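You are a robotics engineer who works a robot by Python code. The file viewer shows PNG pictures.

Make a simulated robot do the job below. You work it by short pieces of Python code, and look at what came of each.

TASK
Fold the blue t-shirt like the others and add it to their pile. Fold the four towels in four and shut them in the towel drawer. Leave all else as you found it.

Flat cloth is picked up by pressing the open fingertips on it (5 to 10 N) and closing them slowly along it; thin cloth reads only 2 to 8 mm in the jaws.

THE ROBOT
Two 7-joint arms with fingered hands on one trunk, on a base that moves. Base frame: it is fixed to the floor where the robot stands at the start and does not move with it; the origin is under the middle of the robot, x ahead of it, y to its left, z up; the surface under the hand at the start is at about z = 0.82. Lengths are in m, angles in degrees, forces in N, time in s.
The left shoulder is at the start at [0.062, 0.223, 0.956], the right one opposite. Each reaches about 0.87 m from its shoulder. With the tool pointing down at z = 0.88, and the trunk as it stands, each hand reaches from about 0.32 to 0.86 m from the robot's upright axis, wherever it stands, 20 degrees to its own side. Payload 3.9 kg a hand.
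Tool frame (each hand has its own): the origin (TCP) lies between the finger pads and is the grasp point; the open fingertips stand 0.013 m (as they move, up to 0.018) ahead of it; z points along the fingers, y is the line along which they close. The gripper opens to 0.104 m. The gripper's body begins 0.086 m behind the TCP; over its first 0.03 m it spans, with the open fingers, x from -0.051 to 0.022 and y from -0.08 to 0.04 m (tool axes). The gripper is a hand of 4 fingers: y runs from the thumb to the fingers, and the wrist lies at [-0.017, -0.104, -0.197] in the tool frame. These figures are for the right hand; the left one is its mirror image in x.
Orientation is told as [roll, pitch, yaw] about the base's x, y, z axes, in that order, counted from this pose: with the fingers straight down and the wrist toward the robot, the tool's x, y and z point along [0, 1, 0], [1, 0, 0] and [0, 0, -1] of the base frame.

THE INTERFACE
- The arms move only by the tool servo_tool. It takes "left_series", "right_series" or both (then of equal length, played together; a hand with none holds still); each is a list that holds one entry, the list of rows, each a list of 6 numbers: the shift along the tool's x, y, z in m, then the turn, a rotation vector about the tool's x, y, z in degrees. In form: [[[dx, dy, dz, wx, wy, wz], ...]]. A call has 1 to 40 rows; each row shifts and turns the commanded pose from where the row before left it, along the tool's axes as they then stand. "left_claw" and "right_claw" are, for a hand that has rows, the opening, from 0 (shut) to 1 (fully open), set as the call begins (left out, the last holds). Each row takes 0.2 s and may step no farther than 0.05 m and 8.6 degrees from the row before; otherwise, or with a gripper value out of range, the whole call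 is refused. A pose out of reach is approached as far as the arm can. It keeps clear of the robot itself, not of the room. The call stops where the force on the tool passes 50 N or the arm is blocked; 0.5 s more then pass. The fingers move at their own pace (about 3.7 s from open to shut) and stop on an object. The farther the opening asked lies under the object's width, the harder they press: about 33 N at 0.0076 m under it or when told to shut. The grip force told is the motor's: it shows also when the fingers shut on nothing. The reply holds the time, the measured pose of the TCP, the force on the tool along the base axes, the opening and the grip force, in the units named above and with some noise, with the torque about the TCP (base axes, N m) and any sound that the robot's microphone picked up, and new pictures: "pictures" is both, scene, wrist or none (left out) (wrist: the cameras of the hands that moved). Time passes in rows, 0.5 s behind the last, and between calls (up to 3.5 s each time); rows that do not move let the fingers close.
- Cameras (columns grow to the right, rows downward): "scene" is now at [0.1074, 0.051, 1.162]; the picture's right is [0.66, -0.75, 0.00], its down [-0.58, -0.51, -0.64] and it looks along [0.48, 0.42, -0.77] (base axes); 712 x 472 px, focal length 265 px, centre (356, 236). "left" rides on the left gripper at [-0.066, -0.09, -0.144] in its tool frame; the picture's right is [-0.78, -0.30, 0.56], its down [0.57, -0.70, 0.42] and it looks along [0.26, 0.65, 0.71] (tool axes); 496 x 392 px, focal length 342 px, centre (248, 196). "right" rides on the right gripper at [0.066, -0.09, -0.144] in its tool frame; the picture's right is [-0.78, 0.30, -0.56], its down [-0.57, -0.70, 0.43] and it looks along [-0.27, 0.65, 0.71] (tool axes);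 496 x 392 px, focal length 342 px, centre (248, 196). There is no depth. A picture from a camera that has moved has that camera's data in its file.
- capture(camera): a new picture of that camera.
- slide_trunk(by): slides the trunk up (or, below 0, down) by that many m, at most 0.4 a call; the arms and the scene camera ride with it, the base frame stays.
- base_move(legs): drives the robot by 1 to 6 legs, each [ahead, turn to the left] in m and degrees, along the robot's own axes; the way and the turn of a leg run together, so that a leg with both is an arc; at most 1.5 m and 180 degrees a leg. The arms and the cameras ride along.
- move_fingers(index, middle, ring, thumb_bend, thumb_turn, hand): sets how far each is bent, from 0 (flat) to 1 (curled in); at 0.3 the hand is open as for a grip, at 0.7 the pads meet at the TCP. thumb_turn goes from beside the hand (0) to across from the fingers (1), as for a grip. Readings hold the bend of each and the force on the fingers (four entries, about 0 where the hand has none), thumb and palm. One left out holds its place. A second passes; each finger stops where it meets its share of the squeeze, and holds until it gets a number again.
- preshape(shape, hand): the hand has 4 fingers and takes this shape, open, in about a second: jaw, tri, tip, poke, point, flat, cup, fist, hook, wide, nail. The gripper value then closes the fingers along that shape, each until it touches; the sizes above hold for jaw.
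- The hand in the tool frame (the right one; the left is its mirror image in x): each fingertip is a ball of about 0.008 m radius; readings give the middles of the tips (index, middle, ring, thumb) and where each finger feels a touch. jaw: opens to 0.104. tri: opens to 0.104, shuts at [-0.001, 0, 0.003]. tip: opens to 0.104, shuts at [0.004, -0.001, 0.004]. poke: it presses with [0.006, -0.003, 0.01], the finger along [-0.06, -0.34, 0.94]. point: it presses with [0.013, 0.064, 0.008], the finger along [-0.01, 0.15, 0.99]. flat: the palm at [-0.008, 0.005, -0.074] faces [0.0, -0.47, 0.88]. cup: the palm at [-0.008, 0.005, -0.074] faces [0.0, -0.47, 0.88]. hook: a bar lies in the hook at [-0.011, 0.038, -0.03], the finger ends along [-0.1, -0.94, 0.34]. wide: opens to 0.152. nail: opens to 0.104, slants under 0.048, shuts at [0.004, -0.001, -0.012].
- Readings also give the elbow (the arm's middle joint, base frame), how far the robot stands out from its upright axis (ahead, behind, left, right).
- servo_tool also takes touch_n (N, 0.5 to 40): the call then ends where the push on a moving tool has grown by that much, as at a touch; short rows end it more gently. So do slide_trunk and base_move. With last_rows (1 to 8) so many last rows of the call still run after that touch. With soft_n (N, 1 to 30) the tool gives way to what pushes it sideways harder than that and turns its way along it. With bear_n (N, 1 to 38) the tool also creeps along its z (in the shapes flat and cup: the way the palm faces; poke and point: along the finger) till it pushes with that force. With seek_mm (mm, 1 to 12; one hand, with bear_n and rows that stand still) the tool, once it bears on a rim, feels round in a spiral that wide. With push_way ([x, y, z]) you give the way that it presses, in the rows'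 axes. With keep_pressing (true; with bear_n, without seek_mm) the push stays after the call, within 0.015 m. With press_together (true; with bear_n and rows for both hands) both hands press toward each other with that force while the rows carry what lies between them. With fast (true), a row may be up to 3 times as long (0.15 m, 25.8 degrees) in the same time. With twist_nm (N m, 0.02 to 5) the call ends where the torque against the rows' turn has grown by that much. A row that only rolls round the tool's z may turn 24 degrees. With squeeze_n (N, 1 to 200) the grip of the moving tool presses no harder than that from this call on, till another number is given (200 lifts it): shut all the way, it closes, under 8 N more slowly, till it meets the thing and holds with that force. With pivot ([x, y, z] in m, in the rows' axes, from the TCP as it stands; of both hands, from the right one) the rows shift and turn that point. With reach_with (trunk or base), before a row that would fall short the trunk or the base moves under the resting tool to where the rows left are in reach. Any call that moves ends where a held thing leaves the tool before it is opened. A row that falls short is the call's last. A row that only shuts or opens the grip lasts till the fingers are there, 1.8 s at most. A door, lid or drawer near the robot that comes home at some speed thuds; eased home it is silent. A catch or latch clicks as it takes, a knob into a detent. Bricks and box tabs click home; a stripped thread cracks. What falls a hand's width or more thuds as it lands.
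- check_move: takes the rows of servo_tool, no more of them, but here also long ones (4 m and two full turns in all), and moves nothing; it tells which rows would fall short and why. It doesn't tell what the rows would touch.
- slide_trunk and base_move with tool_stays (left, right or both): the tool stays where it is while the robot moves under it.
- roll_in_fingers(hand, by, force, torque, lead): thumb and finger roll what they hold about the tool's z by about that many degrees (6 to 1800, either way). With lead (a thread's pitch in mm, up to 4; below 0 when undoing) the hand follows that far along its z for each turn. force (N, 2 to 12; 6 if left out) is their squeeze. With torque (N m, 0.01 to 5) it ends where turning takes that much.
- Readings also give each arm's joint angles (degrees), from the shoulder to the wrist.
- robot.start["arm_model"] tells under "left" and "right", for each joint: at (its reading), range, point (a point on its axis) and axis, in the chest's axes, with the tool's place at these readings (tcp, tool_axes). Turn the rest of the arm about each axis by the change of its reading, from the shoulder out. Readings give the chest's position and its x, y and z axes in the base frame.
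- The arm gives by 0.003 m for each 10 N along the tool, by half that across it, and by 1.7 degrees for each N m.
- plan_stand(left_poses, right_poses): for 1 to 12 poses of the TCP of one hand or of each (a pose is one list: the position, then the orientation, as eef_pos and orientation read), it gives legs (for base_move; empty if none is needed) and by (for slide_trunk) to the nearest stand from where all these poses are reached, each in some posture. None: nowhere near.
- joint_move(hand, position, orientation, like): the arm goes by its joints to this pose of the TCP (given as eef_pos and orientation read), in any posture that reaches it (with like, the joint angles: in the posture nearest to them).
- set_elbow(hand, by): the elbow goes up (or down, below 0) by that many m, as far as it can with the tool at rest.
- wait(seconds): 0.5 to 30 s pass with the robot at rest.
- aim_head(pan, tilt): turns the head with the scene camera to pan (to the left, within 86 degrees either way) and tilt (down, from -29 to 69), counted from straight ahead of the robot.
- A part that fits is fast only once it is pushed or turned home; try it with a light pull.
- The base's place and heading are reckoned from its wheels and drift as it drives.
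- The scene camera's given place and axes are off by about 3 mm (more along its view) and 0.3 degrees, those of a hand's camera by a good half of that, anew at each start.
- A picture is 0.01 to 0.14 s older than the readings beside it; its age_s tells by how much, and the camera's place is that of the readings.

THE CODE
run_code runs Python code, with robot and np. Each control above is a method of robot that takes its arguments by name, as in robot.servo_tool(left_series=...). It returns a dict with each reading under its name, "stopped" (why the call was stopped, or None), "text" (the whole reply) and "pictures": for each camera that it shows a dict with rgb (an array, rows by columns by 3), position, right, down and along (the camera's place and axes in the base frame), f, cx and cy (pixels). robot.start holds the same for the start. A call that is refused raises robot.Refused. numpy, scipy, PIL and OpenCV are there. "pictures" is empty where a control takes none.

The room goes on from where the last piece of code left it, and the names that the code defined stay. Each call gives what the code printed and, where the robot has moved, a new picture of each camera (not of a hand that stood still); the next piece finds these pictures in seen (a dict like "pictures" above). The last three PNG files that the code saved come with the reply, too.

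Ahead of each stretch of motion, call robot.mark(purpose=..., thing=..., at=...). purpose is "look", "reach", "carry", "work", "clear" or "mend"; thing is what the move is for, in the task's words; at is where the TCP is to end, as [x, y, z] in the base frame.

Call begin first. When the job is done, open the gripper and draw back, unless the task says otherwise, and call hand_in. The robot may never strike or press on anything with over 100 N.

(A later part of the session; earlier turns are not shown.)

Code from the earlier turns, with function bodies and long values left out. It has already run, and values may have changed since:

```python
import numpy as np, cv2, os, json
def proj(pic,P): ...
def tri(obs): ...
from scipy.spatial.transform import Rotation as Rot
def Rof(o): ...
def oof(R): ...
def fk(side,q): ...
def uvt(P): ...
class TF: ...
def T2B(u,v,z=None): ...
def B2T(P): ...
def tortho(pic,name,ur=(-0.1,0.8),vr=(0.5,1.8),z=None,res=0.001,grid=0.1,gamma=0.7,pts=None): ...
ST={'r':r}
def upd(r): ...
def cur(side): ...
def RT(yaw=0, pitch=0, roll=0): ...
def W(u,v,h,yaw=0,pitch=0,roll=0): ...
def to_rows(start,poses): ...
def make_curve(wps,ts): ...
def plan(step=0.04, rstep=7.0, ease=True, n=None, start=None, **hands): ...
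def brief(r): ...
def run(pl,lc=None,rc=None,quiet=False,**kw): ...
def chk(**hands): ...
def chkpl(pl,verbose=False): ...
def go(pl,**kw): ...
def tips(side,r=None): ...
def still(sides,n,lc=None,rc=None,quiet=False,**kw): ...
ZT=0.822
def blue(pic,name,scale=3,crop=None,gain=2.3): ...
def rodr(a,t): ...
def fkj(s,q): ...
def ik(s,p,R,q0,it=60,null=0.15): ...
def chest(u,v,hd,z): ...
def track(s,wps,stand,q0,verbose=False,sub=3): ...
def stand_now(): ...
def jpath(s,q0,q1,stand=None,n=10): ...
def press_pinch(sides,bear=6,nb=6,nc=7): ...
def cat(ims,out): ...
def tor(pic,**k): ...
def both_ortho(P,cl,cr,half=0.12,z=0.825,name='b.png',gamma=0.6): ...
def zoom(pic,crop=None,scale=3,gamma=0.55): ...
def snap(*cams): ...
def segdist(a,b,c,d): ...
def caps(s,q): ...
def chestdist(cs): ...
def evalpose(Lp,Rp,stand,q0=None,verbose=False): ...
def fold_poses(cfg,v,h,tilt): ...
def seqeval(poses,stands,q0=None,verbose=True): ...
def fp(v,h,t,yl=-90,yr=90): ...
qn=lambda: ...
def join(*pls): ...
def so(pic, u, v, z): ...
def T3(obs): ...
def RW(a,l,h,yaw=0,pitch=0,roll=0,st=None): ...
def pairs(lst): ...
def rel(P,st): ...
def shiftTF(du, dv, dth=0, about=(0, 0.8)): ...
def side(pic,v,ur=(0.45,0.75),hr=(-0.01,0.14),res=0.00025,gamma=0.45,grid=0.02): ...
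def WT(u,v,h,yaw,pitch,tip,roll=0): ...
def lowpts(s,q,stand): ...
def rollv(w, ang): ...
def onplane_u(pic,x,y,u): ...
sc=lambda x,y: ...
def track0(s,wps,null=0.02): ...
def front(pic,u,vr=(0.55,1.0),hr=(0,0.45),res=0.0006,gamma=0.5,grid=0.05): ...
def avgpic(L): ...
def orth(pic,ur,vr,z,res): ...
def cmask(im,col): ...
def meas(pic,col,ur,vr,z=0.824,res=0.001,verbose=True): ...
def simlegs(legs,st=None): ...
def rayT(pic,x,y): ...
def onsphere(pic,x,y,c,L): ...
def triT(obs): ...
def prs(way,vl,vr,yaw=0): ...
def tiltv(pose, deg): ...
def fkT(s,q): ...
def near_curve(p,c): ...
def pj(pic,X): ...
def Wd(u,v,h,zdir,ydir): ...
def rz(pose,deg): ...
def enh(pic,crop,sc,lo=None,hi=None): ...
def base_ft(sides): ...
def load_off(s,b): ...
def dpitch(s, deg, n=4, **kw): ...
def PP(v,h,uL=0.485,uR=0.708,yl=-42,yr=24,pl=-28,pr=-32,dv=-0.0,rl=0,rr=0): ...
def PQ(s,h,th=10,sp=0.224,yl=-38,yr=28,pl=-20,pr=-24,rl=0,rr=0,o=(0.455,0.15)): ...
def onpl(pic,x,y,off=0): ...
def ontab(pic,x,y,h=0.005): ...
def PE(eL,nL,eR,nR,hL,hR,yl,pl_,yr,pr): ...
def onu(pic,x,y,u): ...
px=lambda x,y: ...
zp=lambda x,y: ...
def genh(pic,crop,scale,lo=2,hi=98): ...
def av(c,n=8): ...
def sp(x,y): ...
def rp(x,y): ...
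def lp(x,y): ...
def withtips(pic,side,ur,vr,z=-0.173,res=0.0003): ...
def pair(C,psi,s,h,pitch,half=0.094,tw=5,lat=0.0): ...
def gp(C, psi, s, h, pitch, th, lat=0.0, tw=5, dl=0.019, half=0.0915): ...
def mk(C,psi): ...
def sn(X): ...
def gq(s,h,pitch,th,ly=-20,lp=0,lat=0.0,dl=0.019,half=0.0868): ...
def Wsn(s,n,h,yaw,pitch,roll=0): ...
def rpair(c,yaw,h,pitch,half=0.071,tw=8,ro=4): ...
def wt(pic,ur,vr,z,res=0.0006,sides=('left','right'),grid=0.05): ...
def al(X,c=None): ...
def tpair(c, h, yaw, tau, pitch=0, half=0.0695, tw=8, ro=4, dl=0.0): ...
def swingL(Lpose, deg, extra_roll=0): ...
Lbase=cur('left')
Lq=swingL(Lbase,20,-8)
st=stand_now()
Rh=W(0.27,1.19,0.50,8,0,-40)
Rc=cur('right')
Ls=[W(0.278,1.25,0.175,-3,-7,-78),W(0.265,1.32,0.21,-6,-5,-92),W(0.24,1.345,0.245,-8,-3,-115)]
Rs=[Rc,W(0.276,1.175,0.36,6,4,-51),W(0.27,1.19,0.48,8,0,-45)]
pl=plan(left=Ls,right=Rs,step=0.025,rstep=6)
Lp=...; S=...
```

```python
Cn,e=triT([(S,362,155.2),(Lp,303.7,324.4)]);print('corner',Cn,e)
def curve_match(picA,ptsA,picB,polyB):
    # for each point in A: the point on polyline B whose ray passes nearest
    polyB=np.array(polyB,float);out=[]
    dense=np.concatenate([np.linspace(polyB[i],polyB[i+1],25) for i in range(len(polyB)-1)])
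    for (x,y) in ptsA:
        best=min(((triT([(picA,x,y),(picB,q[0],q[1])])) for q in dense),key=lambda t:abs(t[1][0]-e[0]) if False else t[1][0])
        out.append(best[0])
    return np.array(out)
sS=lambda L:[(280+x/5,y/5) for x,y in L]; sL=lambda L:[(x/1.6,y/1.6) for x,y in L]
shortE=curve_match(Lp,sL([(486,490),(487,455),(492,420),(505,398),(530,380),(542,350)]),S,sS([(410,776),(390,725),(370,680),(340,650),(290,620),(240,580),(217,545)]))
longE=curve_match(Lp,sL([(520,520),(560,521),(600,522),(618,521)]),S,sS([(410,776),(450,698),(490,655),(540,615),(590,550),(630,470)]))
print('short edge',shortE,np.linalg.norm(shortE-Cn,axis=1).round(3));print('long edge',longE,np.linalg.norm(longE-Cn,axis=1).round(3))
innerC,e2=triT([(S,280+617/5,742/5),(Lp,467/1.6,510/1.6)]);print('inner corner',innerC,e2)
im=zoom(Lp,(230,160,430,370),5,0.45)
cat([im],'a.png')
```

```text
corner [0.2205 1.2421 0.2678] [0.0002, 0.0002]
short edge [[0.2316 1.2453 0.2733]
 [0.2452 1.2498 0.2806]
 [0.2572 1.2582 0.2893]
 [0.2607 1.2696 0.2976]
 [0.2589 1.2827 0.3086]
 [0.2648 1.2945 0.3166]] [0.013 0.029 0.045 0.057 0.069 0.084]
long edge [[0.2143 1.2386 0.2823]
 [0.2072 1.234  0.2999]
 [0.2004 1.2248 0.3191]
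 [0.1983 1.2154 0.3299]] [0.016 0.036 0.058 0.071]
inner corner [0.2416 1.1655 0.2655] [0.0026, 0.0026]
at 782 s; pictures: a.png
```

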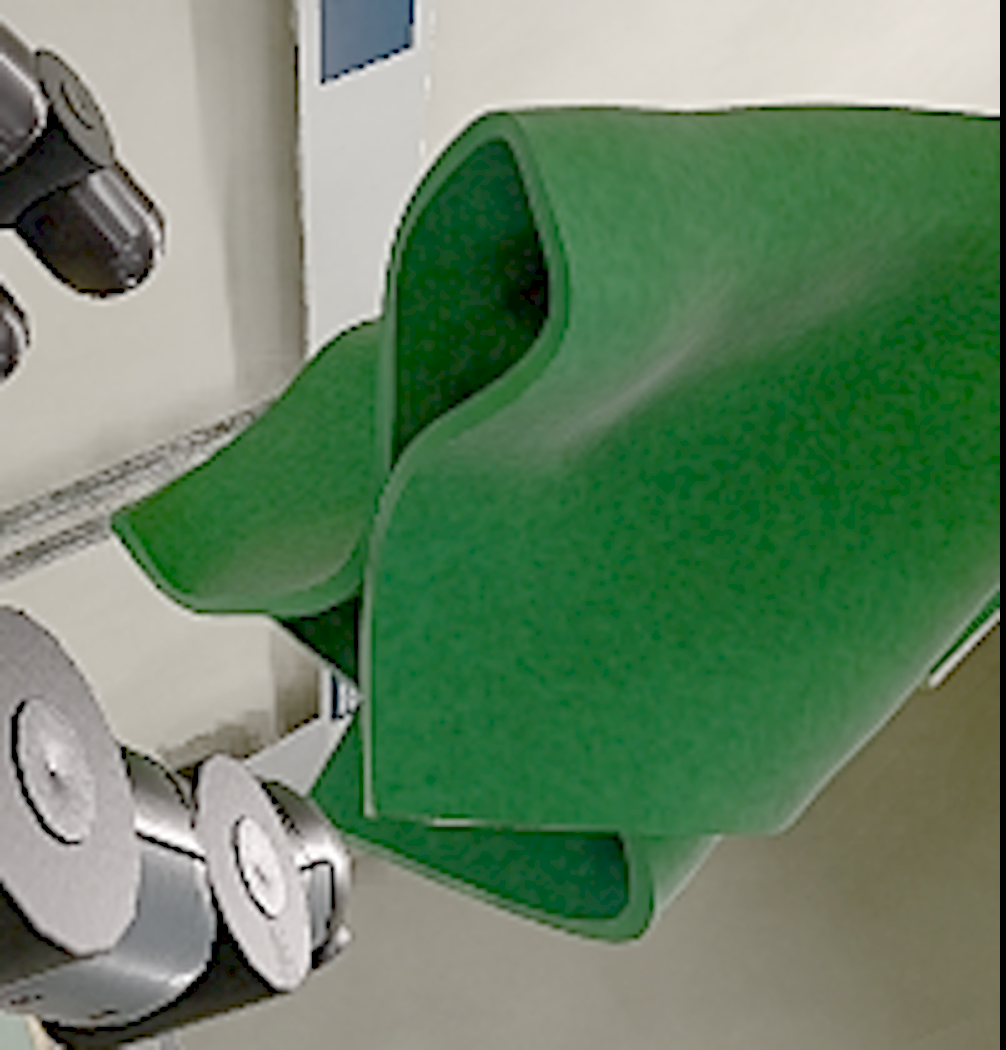

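```python
es=shortE[2]-Cn;es/=np.linalg.norm(es);el=longE[2]-Cn;el-=es*(el@es);el/=np.linalg.norm(el);nn=np.cross(es,el)
print(es.round(2),el.round(2),nn.round(2))
ap,e=triT([(S,280+560/5,736/5),(Lp,356,347)]);print('inner lobe',ap,e,'off plane',(ap-Cn)@nn,'es',(ap-Cn)@es,'el',(ap-Cn)@el)
RTB=np.array([T2B(1,0,0)-T2B(0,0,0),T2B(0,1,0)-T2B(0,0,0),[0,0,1.]]).T
def poseT(p,z,y):
    z=np.array(z,float);z/=np.linalg.norm(z);y=np.array(y,float);y-=z*(y@z);y/=np.linalg.norm(y);x=np.cross(y,z)
    return (T2B(p[0],p[1],ZT+p[2]),RTB@np.array([x,y,z]).T)
Rt=B2T(cur('right')[0])-[0,0,ZT]
st=stand_now();cp,cR=chest(*st)
for th in (0,25,45,60):
    Rz=Rot.from_euler('z',th,degrees=True).as_matrix()
    for phi,psi_ in [(0,0),(-15,0),(-15,-20),(0,-20),(-15,20)]:
        z=Rz@(np.cos(np.radians(phi))*el+np.sin(np.radians(phi))*es);y=Rz@nn
        z2=np.cos(np.radians(psi_))*z-np.sin(np.radians(psi_))*y
        p=np.array([0.26,1.19,0.52])+Rz@(Cn-Rt+0.022*es+0.018*el)
        Lq=poseT(p,z2,y);Rq=W(0.26,1.19,0.52,8+th,0,-45+th*0.3)
        o=evalpose(Lq,Rq,st,qn());cs=caps('left',np.radians(o['q']['left']))
        print(th,phi,psi_,'err %.3f mg %.0f ch %.3f'%(o['err'],o['mg'],o['dc']),o['q']['left'].astype(int),o['q']['right'].astype(int),'elb',np.round(B2T(cp+cR@cs[0][1]),2),'wr',np.round(B2T(cp+cR@cs[1][1]),2))
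```

```text
[0.81 0.35 0.47] [-0.37 -0.31  0.87] [ 0.46 -0.88 -0.12]
inner lobe [0.1937 1.1988 0.3014] [0.0023, 0.0023] off plane 0.0219700995740168 es -0.021070989994166123 el 0.05287171366026952
0 0 0 err 0.000 mg 10 ch 0.066 [ 74  48 -97 102  62  70 162] [ 137   51  -94   97   84 -102   38] elb [0.05 1.65 1.14] wr [0.23 1.39 0.99]
0 -15 0 err 0.000 mg 10 ch 0.066 [  81   48 -103   94   54   73  162] [ 137   51  -94   97   84 -102   38] elb [0.06 1.64 1.17] wr [0.27 1.41 1.01]
0 -15 -20 err 0.000 mg 13 ch 0.066 [ 82  63 -99 114  62  48 156] [ 137   51  -94   97   84 -102   38] elb [0.02 1.7  1.2 ] wr [0.22 1.44 1.06]
0 0 -20 err 0.000 mg 13 ch 0.066 [ 72  63 -90 119  71  44 156] [ 137   51  -94   97   84 -102   38] elb [0.01 1.71 1.16] wr [0.19 1.43 1.04]
0 -15 20 err 0.000 mg 4 ch 0.066 [  78   31 -100   71   49   95  168] [ 137   51  -94   97   84 -102   38] elb [0.08 1.57 1.12] wr [0.32 1.35 0.99]
25 0 0 err 0.000 mg 27 ch 0.082 [ 41  43 -63 117  66  38 128] [129  66 -81 107  86 -87  22] elb [-0.02  1.67  1.01] wr [0.15 1.36 0.99]
25 -15 0 err 0.000 mg 28 ch 0.083 [ 54  53 -73 116  63  39 131] [129  66 -81 107  86 -87  22] elb [0.01 1.7  1.08] wr [0.18 1.4  1.01]
25 -15 -20 err 0.000 mg 14 ch 0.037 [ 12  18 -30 130  55 -23 112] [129  66 -81 107  86 -87  22] elb [-0.13  1.59  0.89] wr [0.12 1.4  1.06]
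25 0 -20 err 0.000 mg 14 ch 0.013 [  4   6 -33 130  47 -21 118] [129  66 -81 107  86 -87  22] elb [-0.17  1.53  0.87] wr [0.09 1.38 1.04]
25 -15 20 err 0.000 mg 28 ch 0.083 [ 68  42 -88  95  52  68 144] [129  66 -81 107  86 -87  22] elb [0.06 1.63 1.1 ] wr [0.25 1.36 0.99]
45 0 0 err 0.000 mg 24 ch 0.025 [ 13  13 -44 120  57  14 100] [121  72 -71 106  97 -77   3] elb [-0.13  1.56  0.88] wr [0.1  1.31 0.99]
45 -15 0 err 0.000 mg 21 ch 0.039 [ 15  19 -41 123  52   2 103] [121  72 -71 106  97 -77   3] elb [-0.12  1.59  0.9 ] wr [0.11 1.35 1.01]
45 -15 -20 err 0.000 mg 14 ch -0.056 [ -5  -9 -42 128   6 -24 119] [121  72 -71 106  97 -77   3] elb [-0.22  1.46  0.88] wr [0.05 1.34 1.06]
45 0 -20 err 0.000 mg 5 ch -0.095 [-14 -18 -47 125   6 -14 120] [121  72 -71 106  97 -77   3] elb [-0.26  1.41  0.89] wr [0.04 1.31 1.04]
45 -15 20 err 0.000 mg 37 ch 0.080 [ 48  40 -68 107  54  45 121] [121  72 -71 106  97 -77   3] elb [0.01 1.65 1.02] wr [0.19 1.35 0.99]
60 0 0 err 0.000 mg 18 ch -0.036 [  2  -5 -44 117  51  12  82] [115  73 -63 101 109 -76 -15] elb [-0.19  1.47  0.87] wr [0.07 1.27 0.99]
60 -15 0 err 0.000 mg 18 ch -0.037 [  0  -5 -42 120  21  -4 103] [115  73 -63 101 109 -76 -15] elb [-0.2   1.47  0.87] wr [0.08 1.31 1.01]
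60 -15 -20 err 0.000 mg 0 ch -0.095 [-18 -23 -51 116 -41 -11 143] [115  73 -63 101 109 -76 -15] elb [-0.27  1.38  0.91] wr [0.02 1.28 1.06]
60 0 -20 err 0.033 mg 0 ch -0.095 [-19 -23 -49 114 -57  -5 172] [115  73 -63 101 109 -76 -15] elb [-0.28  1.38  0.91] wr [0.02 1.28 1.05]
60 -15 20 err 0.000 mg 32 ch 0.054 [ 30  26 -52 112  49  27 104] [115  73 -63 101 109 -76 -15] elb [-0.05  1.61  0.94] wr [0.15 1.32 0.99]
at 782 s; pictures: none, as the robot has not moved
```

```python
th=20;Rz=Rot.from_euler('z',th,degrees=True).as_matrix();phi=-8
zz=Rz@(np.cos(np.radians(phi))*el+np.sin(np.radians(phi))*es);yy=Rz@nn
Rnew=np.array([0.262,1.19,0.52])
pg=Rnew+Rz@(Cn-Rt+0.022*es+0.018*el)
Lpre=poseT(pg-0.075*zz,zz,yy);Rq=W(*Rnew,8+th,0,-45)
print(pg.round(3),(pg-0.075*zz).round(3))
pl=plan(left=[Lpre],right=[Rq],step=0.018,rstep=5)
if chkpl(pl,True):
    r=go(pl,lc=0.3)
    S=av('scene',6);Lp=av('left',4)
    cat([zoom(S,(280,0,500,180),5,0.6)],'a.png')
    cat([zoom(Lp,None,2.4,0.5)],'b.png')
```

```text
[0.207 1.227 0.333] [0.232 1.265 0.273]
every row is in reach
t=786.7 stopped=None
 L uvh=[0.2319 1.264  0.2731] rpy=[-143.6    7.1  -42.7] F=[-0.3, -0.7, 1.0] w=0.0309 g=0.0 ff=[0.1, 0.0, 0.0, 0.0, 0.0, 0.0] q=[ 35  41 -60  98  29  46 162] elb=[-0.04  1.67  0.98]
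 R uvh=[0.2625 1.1895 0.5197] rpy=[-44.9  -0.1  27.9] F=[-1.2, -0.2, -1.0] w=0.0000 g=33.2 ff=[0.1, 0.1, 0.0, 0.0, 0.1, 0.0] q=[129  62 -82 107  79 -92  25] elb=[-0.04  0.95  1.38]
 base uv=[-0.291  1.3  ] hd=-0.6 chest z=1.159
  | left joints allow a turn about the tool's z of: [120.0, -20.0]
  | right joints allow a turn about the tool's z of: [120.0, -90.0]
at 787 s; pictures: scene, right, left, a.png, b.png
```

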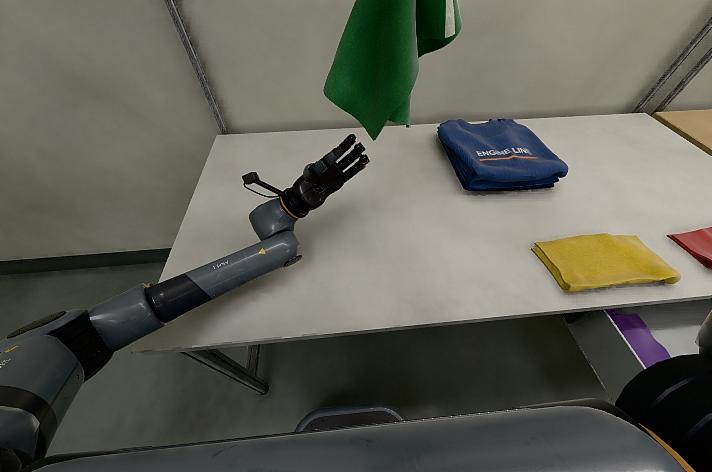

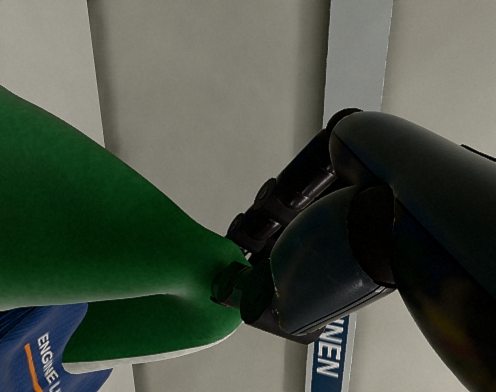

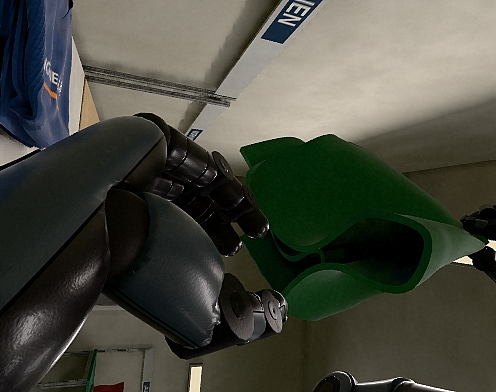

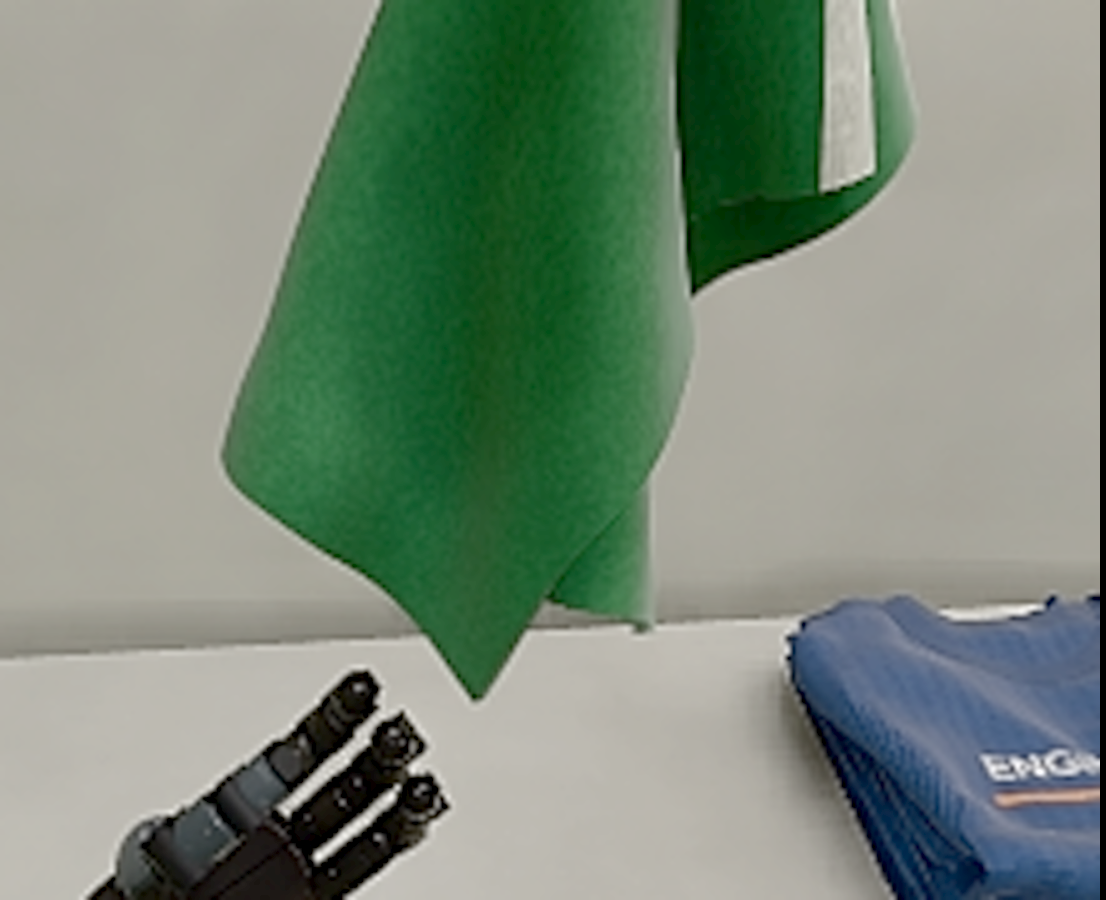

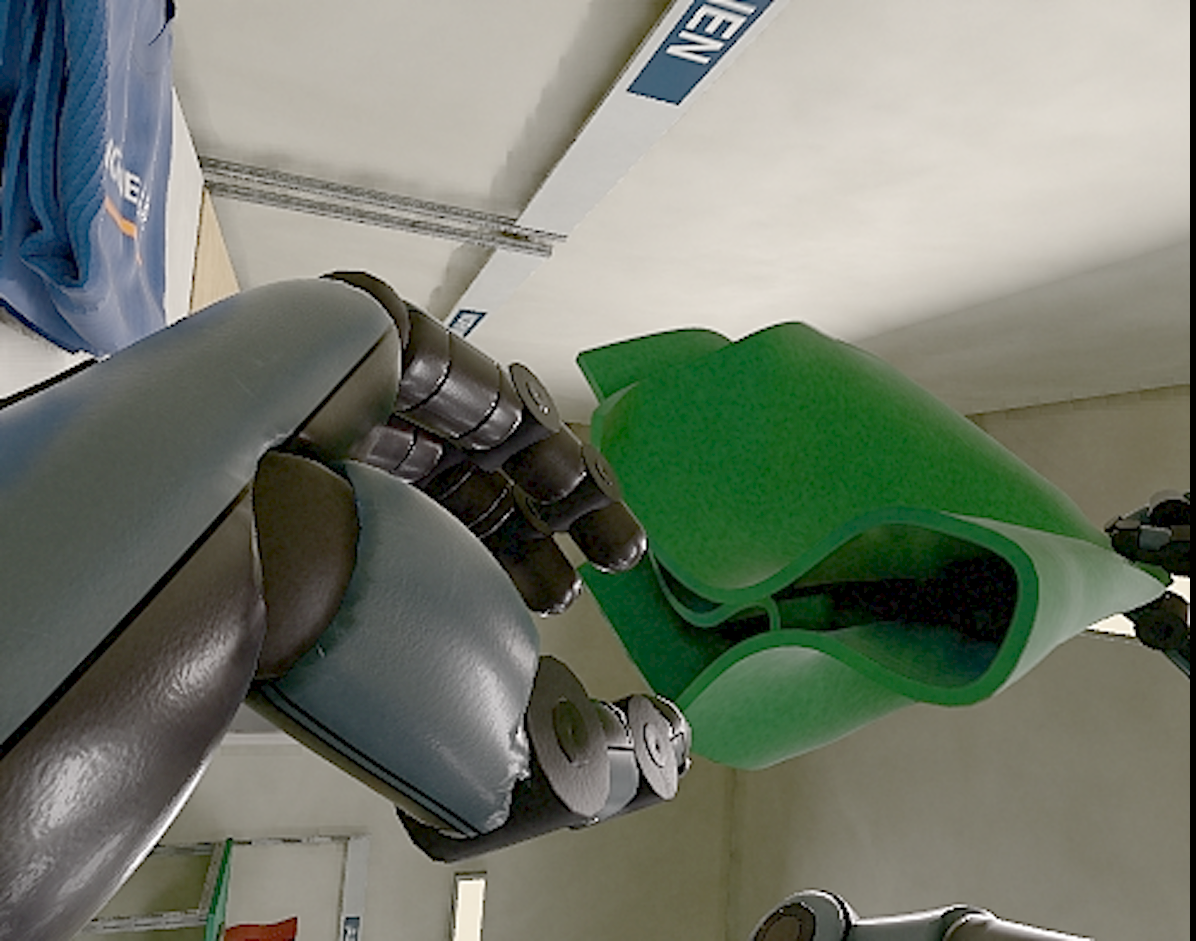

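```python
Rt2=B2T(cur('right')[0])-[0,0,ZT]
mv=lambda X:Rt2+Rz@(np.array(X)-Rt)
print('corner pred',mv(Cn).round(4),'scene px',pj(S,mv(Cn)).round(1),'seen (375.6,140.4)','left px x2.4',(pj(Lp,mv(Cn))*2.4).round(0))
print('short edge px x2.4',[(pj(Lp,mv(X))*2.4).round(0).tolist() for X in shortE])
sS=lambda L:[(280+x/5,y/5) for x,y in L]
sh2=curve_match(Lp,[(x/2.4,y/2.4) for x,y in [(683,703),(715,668),(750,645),(800,638),(850,655),(900,685)]],S,sS([(478,702),(440,655),(405,610),(370,580),(320,550),(260,505),(225,465)]))
print(sh2)
Lc=cur('left');toL=lambda X:(Lc[1].T@(T2B(X[0],X[1],X[2]+ZT)-Lc[0])).round(4)
print('tool frame: corner',toL(mv(Cn)),'short',[toL(X).tolist() for X in sh2],'pred short',[toL(mv(X)).tolist() for X in shortE[:4]],'long',[toL(mv(X)).tolist() for X in longE],'lobe',toL(mv(ap)))
print(ST['r']['left_fingertips'])
```

```text
corner pred [0.198  1.2207 0.3066] scene px [377.7 141.9] seen (375.6,140.4) left px x2.4 [654. 739.]
short edge px x2.4 [[685.0, 709.0], [726.0, 674.0], [781.0, 649.0], [837.0, 659.0], [905.0, 694.0], [975.0, 699.0]]
[[0.2094 1.2287 0.3109]
 [0.22   1.2359 0.3162]
 [0.2271 1.2426 0.3225]
 [0.2304 1.2525 0.3309]
 [0.2277 1.2619 0.339 ]
 [0.2221 1.2703 0.3473]]
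tool frame: corner [0.0241 0.0002 0.0597] short [[0.0104, 0.0026, 0.0554], [-0.003, 0.0049, 0.0525], [-0.0146, 0.0048, 0.0518], [-0.0269, -0.0005, 0.0525], [-0.0351, -0.0098, 0.0551], [-0.0412, -0.0206, 0.0593]] pred short [[0.0115, 0.0018, 0.0576], [-0.0043, 0.0031, 0.0553], [-0.021, 0.0001, 0.0534], [-0.032, -0.0094, 0.0542]] long [[0.0212, -0.0013, 0.0756], [0.0176, -0.0027, 0.0947], [0.0142, -0.0, 0.1166], [0.0123, 0.006, 0.1296]] lobe [0.0375 0.022  0.1151]
[[-0.0088, 0.023, 0.0038], [0.0113, 0.0238, 0.0046], [0.0325, 0.0238, 0.0006], [0.0002, -0.0238, 0.0017]]
at 787 s; pictures: none, as the robot has not moved
```

```python
Lg=(Lc[0]+Lc[1]@np.array([-0.004,0.001,0.074]),Lc[1])
pl=plan(left=[Lg],step=0.018)
r=go(pl,quiet=True)
Lp=av('left',3)
r=still(['left'],7,lc=0)
t=tips('left');print('thumb-index',np.linalg.norm(t[0]-t[3]).round(4),'thumb-middle',np.linalg.norm(t[1]-t[3]).round(4))
S=av('scene',4);Lp2=av('left',3)
cat([zoom(S,(280,0,500,180),5,0.6)],'a.png')
cat([zoom(Lp,None,1.6,0.5),zoom(Lp2,None,1.6,0.5)],'b.png')
```

```text
t=792.9 stopped=None
 L uvh=[0.2104 1.2288 0.3338] rpy=[-143.5    7.1  -42.7] F=[0.2, -1.0, 0.7] w=0.0000 g=33.3 ff=[0.0, 0.0, 0.0, 0.1, 0.1, 0.1] q=[ 37  40 -57 109  34  34 156] elb=[-0.03  1.67  0.99]
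 R uvh=[0.2624 1.1896 0.5197] rpy=[-44.9  -0.1  27.9] F=[-1.3, 0.1, -1.0] w=0.0000 g=32.9 ff=[0.1, 0.1, 0.0, 0.0, 0.1, 0.0] q=[129  62 -82 108  79 -92  25] elb=[-0.04  0.95  1.38]
 base uv=[-0.291  1.3  ] hd=-0.6 chest z=1.160
  | left joints allow a turn about the tool's z of: [140.0, -20.0]
thumb-index 0.0131 thumb-middle 0.0152
at 793 s; pictures: scene, left, a.png, b.png
```

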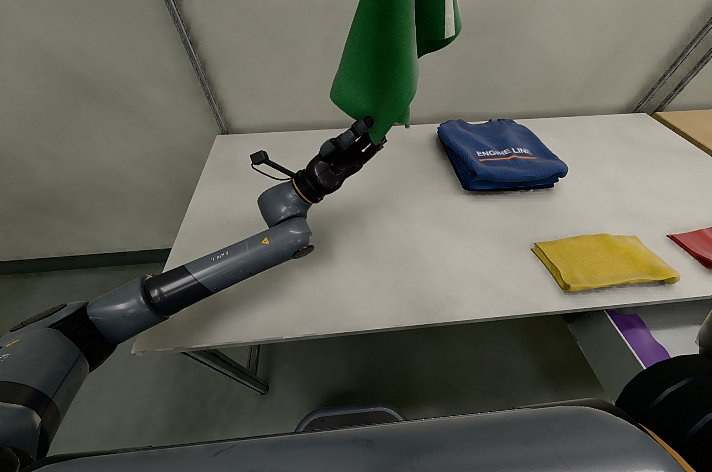

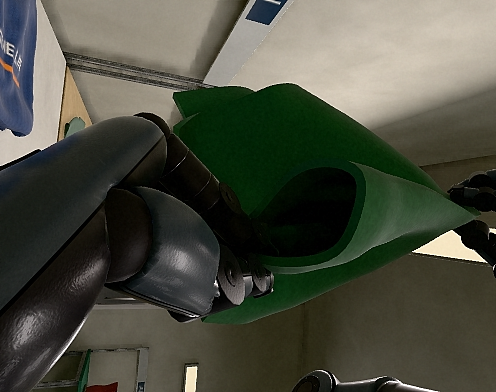

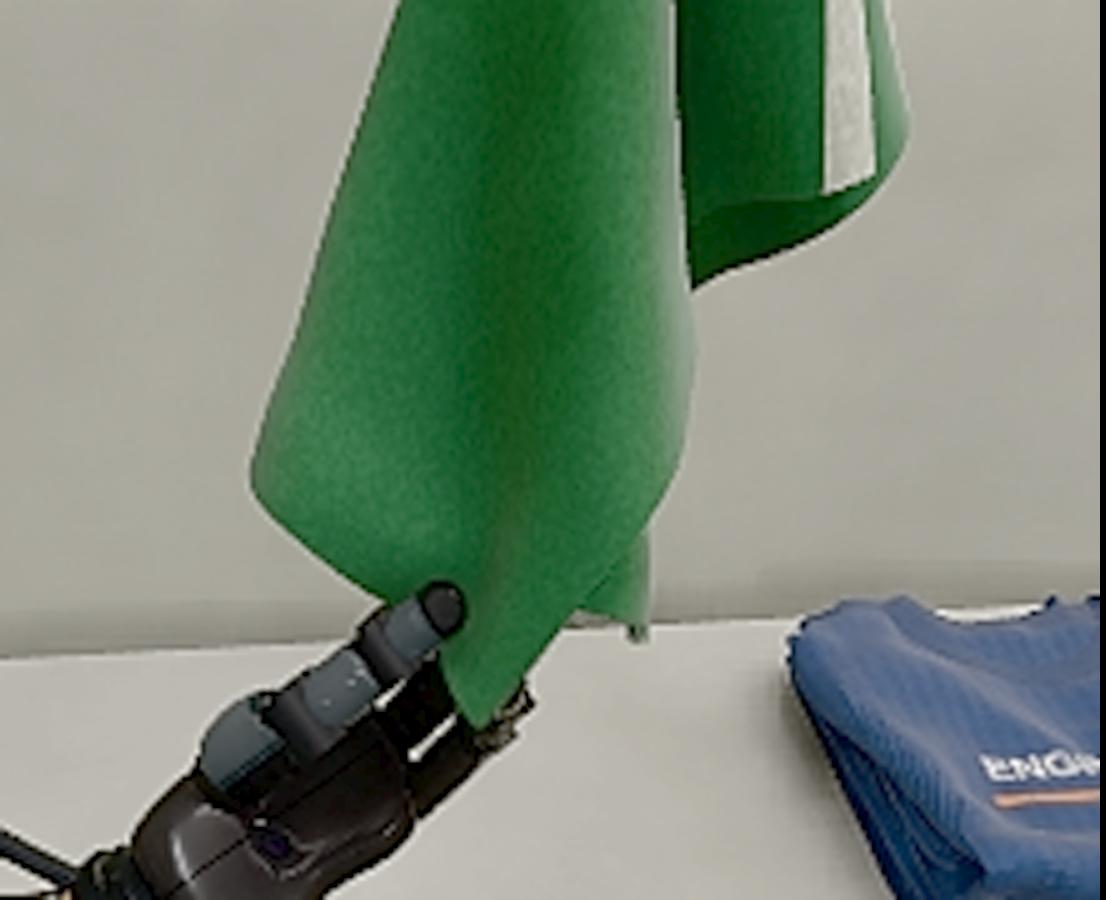

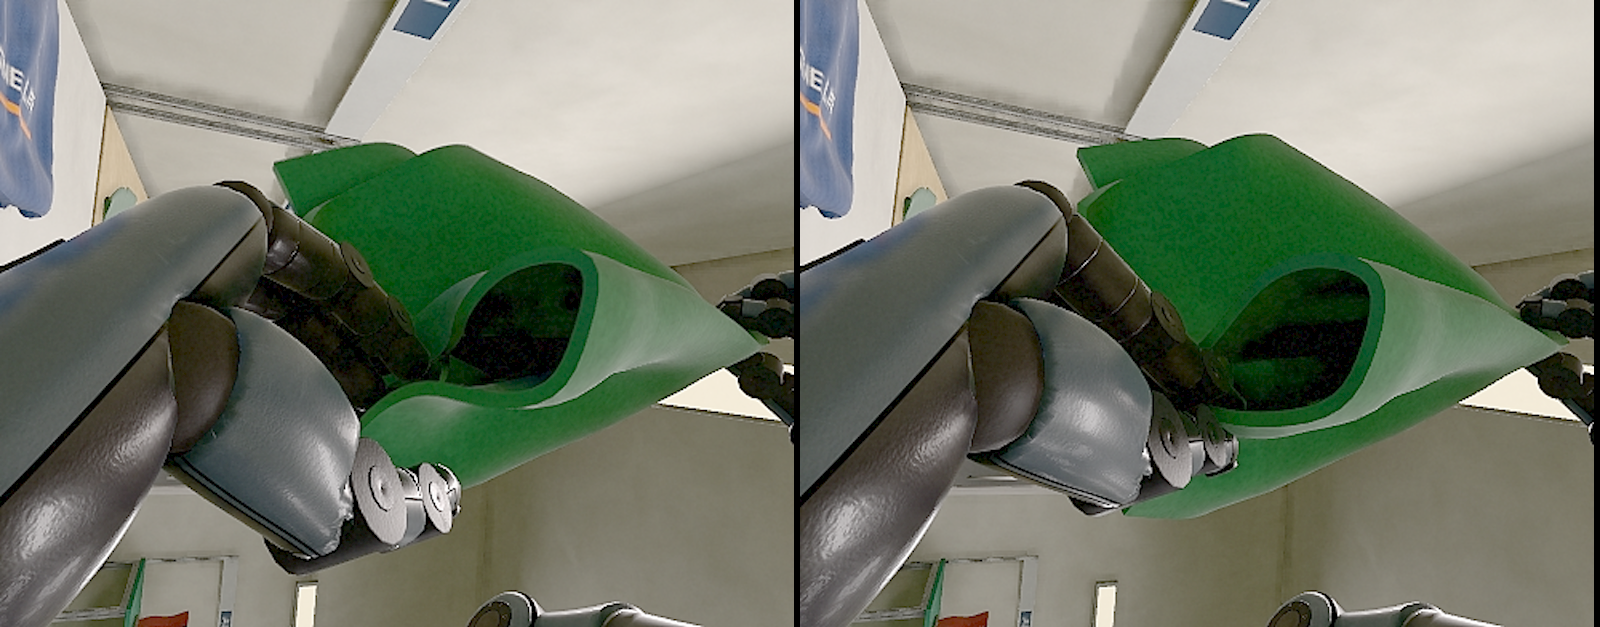

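```python
Ls=[W(0.222,1.30,0.375,-25,0,-112),W(0.24,1.36,0.445,-10,-10,-72)]
Rs=[W(0.266,1.19,0.485,22,0,-40),W(0.27,1.19,0.43,15,0,-30)]
pl=plan(left=Ls,right=Rs,step=0.025,rstep=6)
print(np.round([np.linalg.norm(a[0]-c[0]) for a,c in zip(pl['left'],pl['right'])],3))
Ls2=[W(0.245,1.365,0.46,-8,-12,-60),W(0.25,1.39,0.49,-3,-18,-30),W(0.25,1.40,0.52,0,-22,-5)]
Rs2=[W(0.27,1.19,0.435,15,0,-30),W(0.26,1.15,0.46,12,-3,-10),W(0.24,1.07,0.40,8,-8,20)]
pl2=plan(left=Ls2,right=Rs2,step=0.025,rstep=6,start={'left':Ls[-1],'right':Rs[-1]})
if chkpl(join(pl,pl2),True):
    r=go(pl)
    S=av('scene',2)
    hold=plan(left=[Ls[-1]],right=[Rs[-1]],n=4,ease=False)
    r=go(join(hold,pl2),rc=0.45)
    t=tips('left');print('thumb-index',np.linalg.norm(t[0]-t[3]).round(4),'thumb-middle',np.linalg.norm(t[1]-t[3]).round(4))
    r=upd(robot.wait(seconds=0.5))
    S2=av('scene',4);Rp=av('right',4);Lp=av('left',3)
    cat([zoom(S,(200,0,500,260),2,0.6),zoom(S2,(150,0,500,260),3,0.6)],'a.png')
    cat([zoom(Lp,None,1.6,0.5),zoom(Rp,None,1.6,0.5)],'b.png')
```

```text
[0.194 0.188 0.182 0.176 0.171 0.166 0.162 0.159 0.157 0.156 0.157 0.159
 0.162 0.166 0.171 0.173]
left hand would fall short: row 21, 22, 23, 24, 25, 26, 27, 28, 29, 30 (row 21: joint 3, 7 at its end (1 is at the shoulder); short by 0.006 m and 5.0 degrees; another posture of the arm reaches the last pose; with reach_with the robot looks for a place from which the rows are in reach)
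at 793 s; pictures: scene
```

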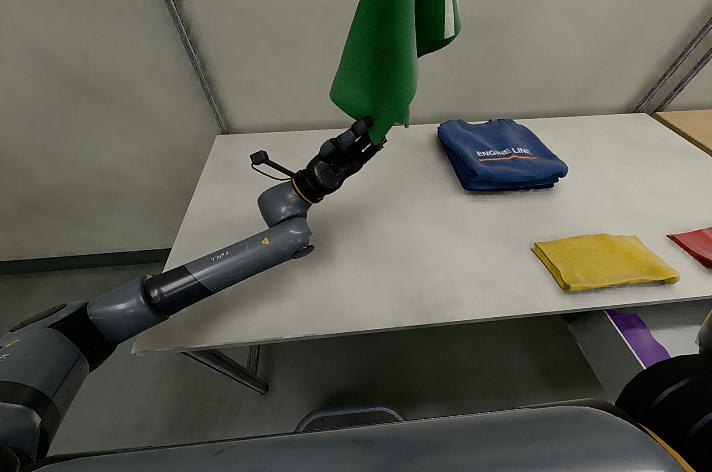

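```python
def short(pl):
    N=len(next(iter(pl.values())))
    idx=list(range(N)) if N<=40 else sorted(set(np.round(np.linspace(0,N-1,40)).astype(int)))
    c=robot.check_move(**{s+'_series':[to_rows(cur(s),[pl[s][i] for i in idx])] for s in pl})
    return 'ok' if 'every row is in reach' in c['text'] else [l for l in c['text'].split('\n') if 'short' in l][0][:200]
cands={}
for name,(y1,p1,y2,p2,y3,p3,y4,p4) in {'a':(-30,10,-25,12,-15,5,-5,-10),'b':(-15,15,0,15,0,5,0,-10),'c':(-35,5,-30,0,-25,-10,-15,-20),'d':(-10,5,10,0,10,-10,0,-20),'e':(-20,20,-10,25,-5,15,0,0)}.items():
    Ls=[W(0.222,1.30,0.375,y1,p1,-112),W(0.24,1.36,0.445,y2,p2,-72)]
    Ls2=[W(0.25,1.385,0.48,y3,p3,-38),W(0.25,1.40,0.51,y4,p4,-5)]
    p_=plan(left=Ls+Ls2,step=0.025,rstep=6);cands[name]=(Ls,Ls2)
    print(name,short(p_))
```

```text
a left hand would fall short: row 15, 16, 17, 18, 19, 20, 21, 22, 23, 24, 25 (row 15: joint 3, 7 at its end (1 is at the shoulder); short by 0.005 m and 3.0 degrees; another posture of the arm reaches t
b ok
c left hand would fall short: row 22, 23, 24, 25, 26 (row 22: joint 3, 7 at its end (1 is at the shoulder); short by 0.003 m and 3.0 degrees; another posture of the arm reaches the last pose; with reach
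d ok
e left hand would fall short: row 11, 12, 13, 14, 15, 16, 17, 18, 19, 20, 21, 22, 23, 24, 25 (row 11: joint 3, 7 at its end (1 is at the shoulder); short by 0.006 m and 2.0 degrees; another posture of t
at 793 s; pictures: scene
```

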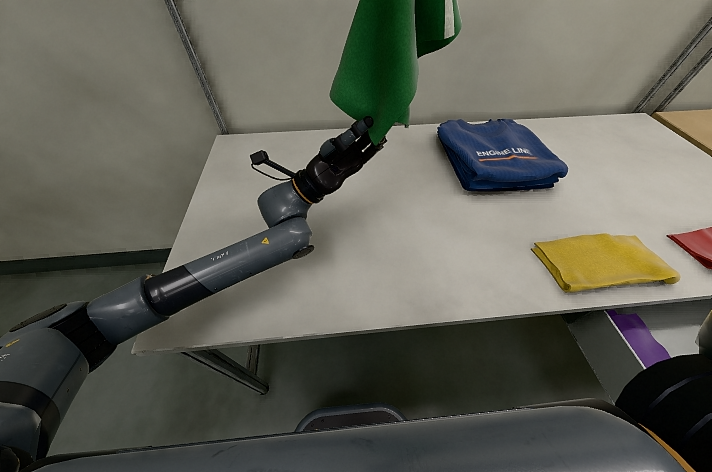

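```python
Ls,Ls2=cands['d']
pl=plan(left=Ls,right=Rs,step=0.025,rstep=6)
Rs2=[W(0.262,1.16,0.455,12,-3,-14),W(0.24,1.07,0.40,8,-8,20)]
pl2=plan(left=Ls2,right=Rs2,step=0.025,rstep=6,start={'left':Ls[-1],'right':Rs[-1]})
if chkpl(join(pl,pl2),True):
    r=go(pl)
    S=av('scene',2);Lp=av('left',3)
    cat([zoom(S,(200,0,500,260),3,0.6),zoom(Lp,None,1.6,0.5)],'a.png')
    print(short(plan(left=Ls2,right=Rs2,step=0.025,rstep=6)))
```

```text
every row is in reach
t=797.2 stopped=None
 L uvh=[0.2403 1.3602 0.4445] rpy=[-72.1   0.2   9.9] F=[-0.5, -0.5, 0.3] w=0.0000 g=32.9 ff=[0.0, 0.0, 0.0, 0.0, 0.0, 0.0] q=[ 66  98 -46 138  65 -24 128] elb=[-0.13  1.79  1.25]
 R uvh=[0.2691 1.1902 0.4295] rpy=[-30.    0.2  15. ] F=[-0.6, -0.7, -0.6] w=0.0000 g=32.8 ff=[0.0, 0.0, 0.1, 0.0, 0.1, 0.0] q=[122  62 -84 111  82 -91  46] elb=[-0.02  0.94  1.36]
 base uv=[-0.291  1.3  ] hd=-0.6 chest z=1.159
  | left joints allow a turn about the tool's z of: [360.0, -130.0]
  | right joints allow a turn about the tool's z of: [100.0, -110.0]
ok
at 798 s; pictures: scene, right, left, a.png
```

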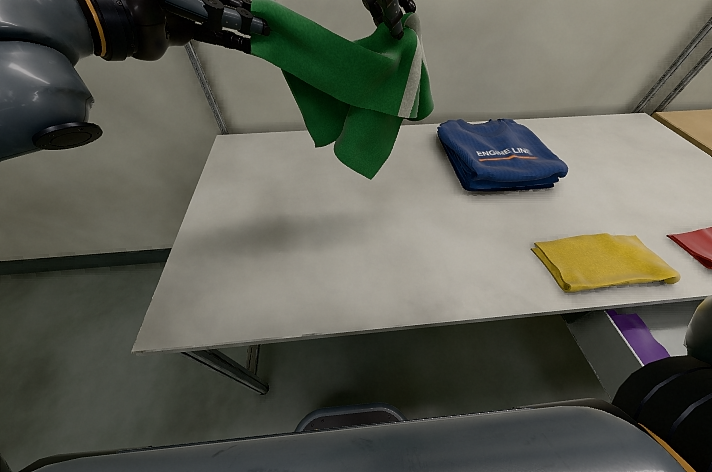

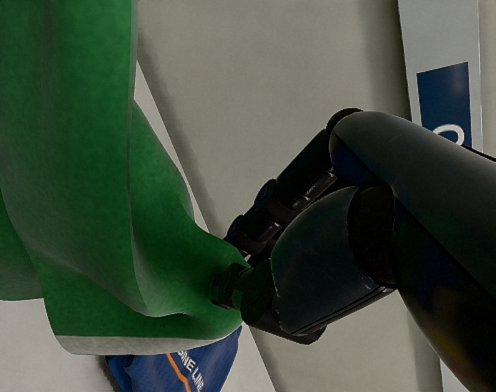

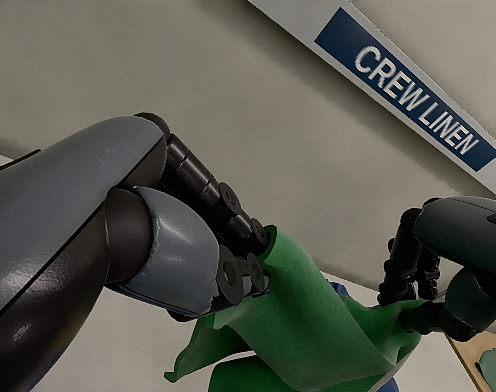

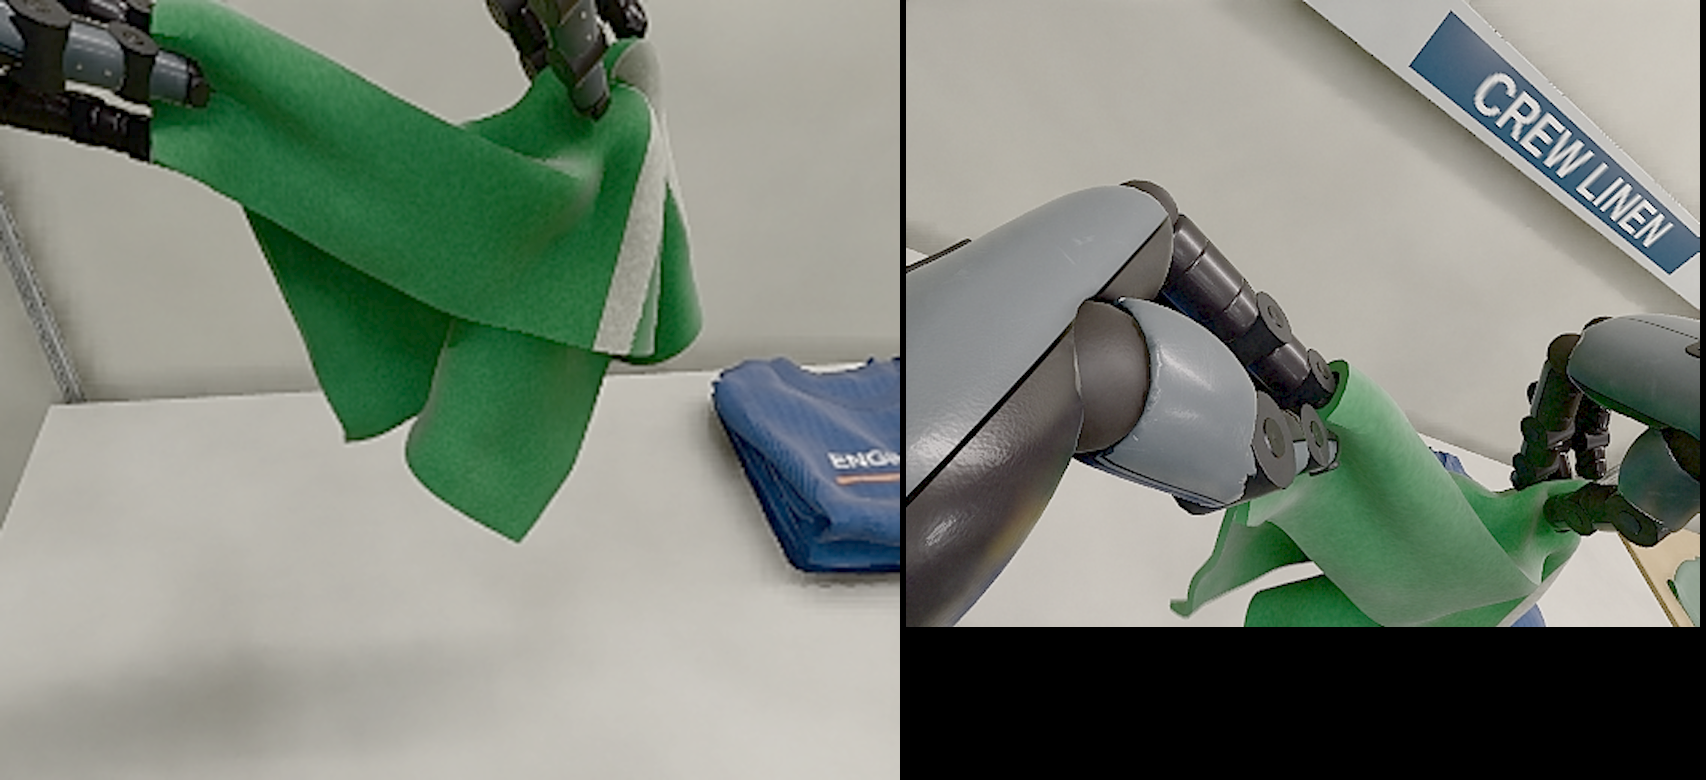

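```python
hold={'left':[cur('left')]*4,'right':[cur('right')]*4}
pl2=plan(left=Ls2,right=Rs2,step=0.025,rstep=6)
r=go(join(hold,pl2),rc=0.45)
t=tips('left');print('thumb-index',np.linalg.norm(t[0]-t[3]).round(4),'thumb-middle',np.linalg.norm(t[1]-t[3]).round(4))
S=av('scene',4);Rp=av('right',4);Lp=av('left',3)
cat([zoom(S,(100,0,500,280),3,0.6)],'a.png')
cat([zoom(Lp,None,1.6,0.5),zoom(Rp,None,1.6,0.5)],'b.png')
```

```text
t=803.8 stopped=None
 L uvh=[0.25   1.3996 0.5111] rpy=[ -4.9 -20.2  -0.2] F=[-0.1, -0.2, -0.6] w=0.0000 g=33.0 ff=[0.0, 0.1, 0.1, 0.2, 0.0, 0.0] q=[104  76 -55 120  76 -86  71] elb=[-0.04  1.72  1.31]
 R uvh=[0.2398 1.0707 0.3995] rpy=[20.3 -7.9  7.8] F=[-1.3, -0.8, -0.3] w=0.0474 g=0.1 ff=[0.0, 0.0, 0.0, 0.1, 0.0, 0.1] q=[104 106 -75 124 109 -55  43] elb=[-0.17  0.81  1.28]
 base uv=[-0.291  1.3  ] hd=-0.6 chest z=1.159
  | left joints allow a turn about the tool's z of: [140.0, -130.0]
  | right joints allow a turn about the tool's z of: [160.0, -130.0]
thumb-index 0.0108 thumb-middle 0.013
at 804 s; pictures: scene, right, left, a.png, b.png
```

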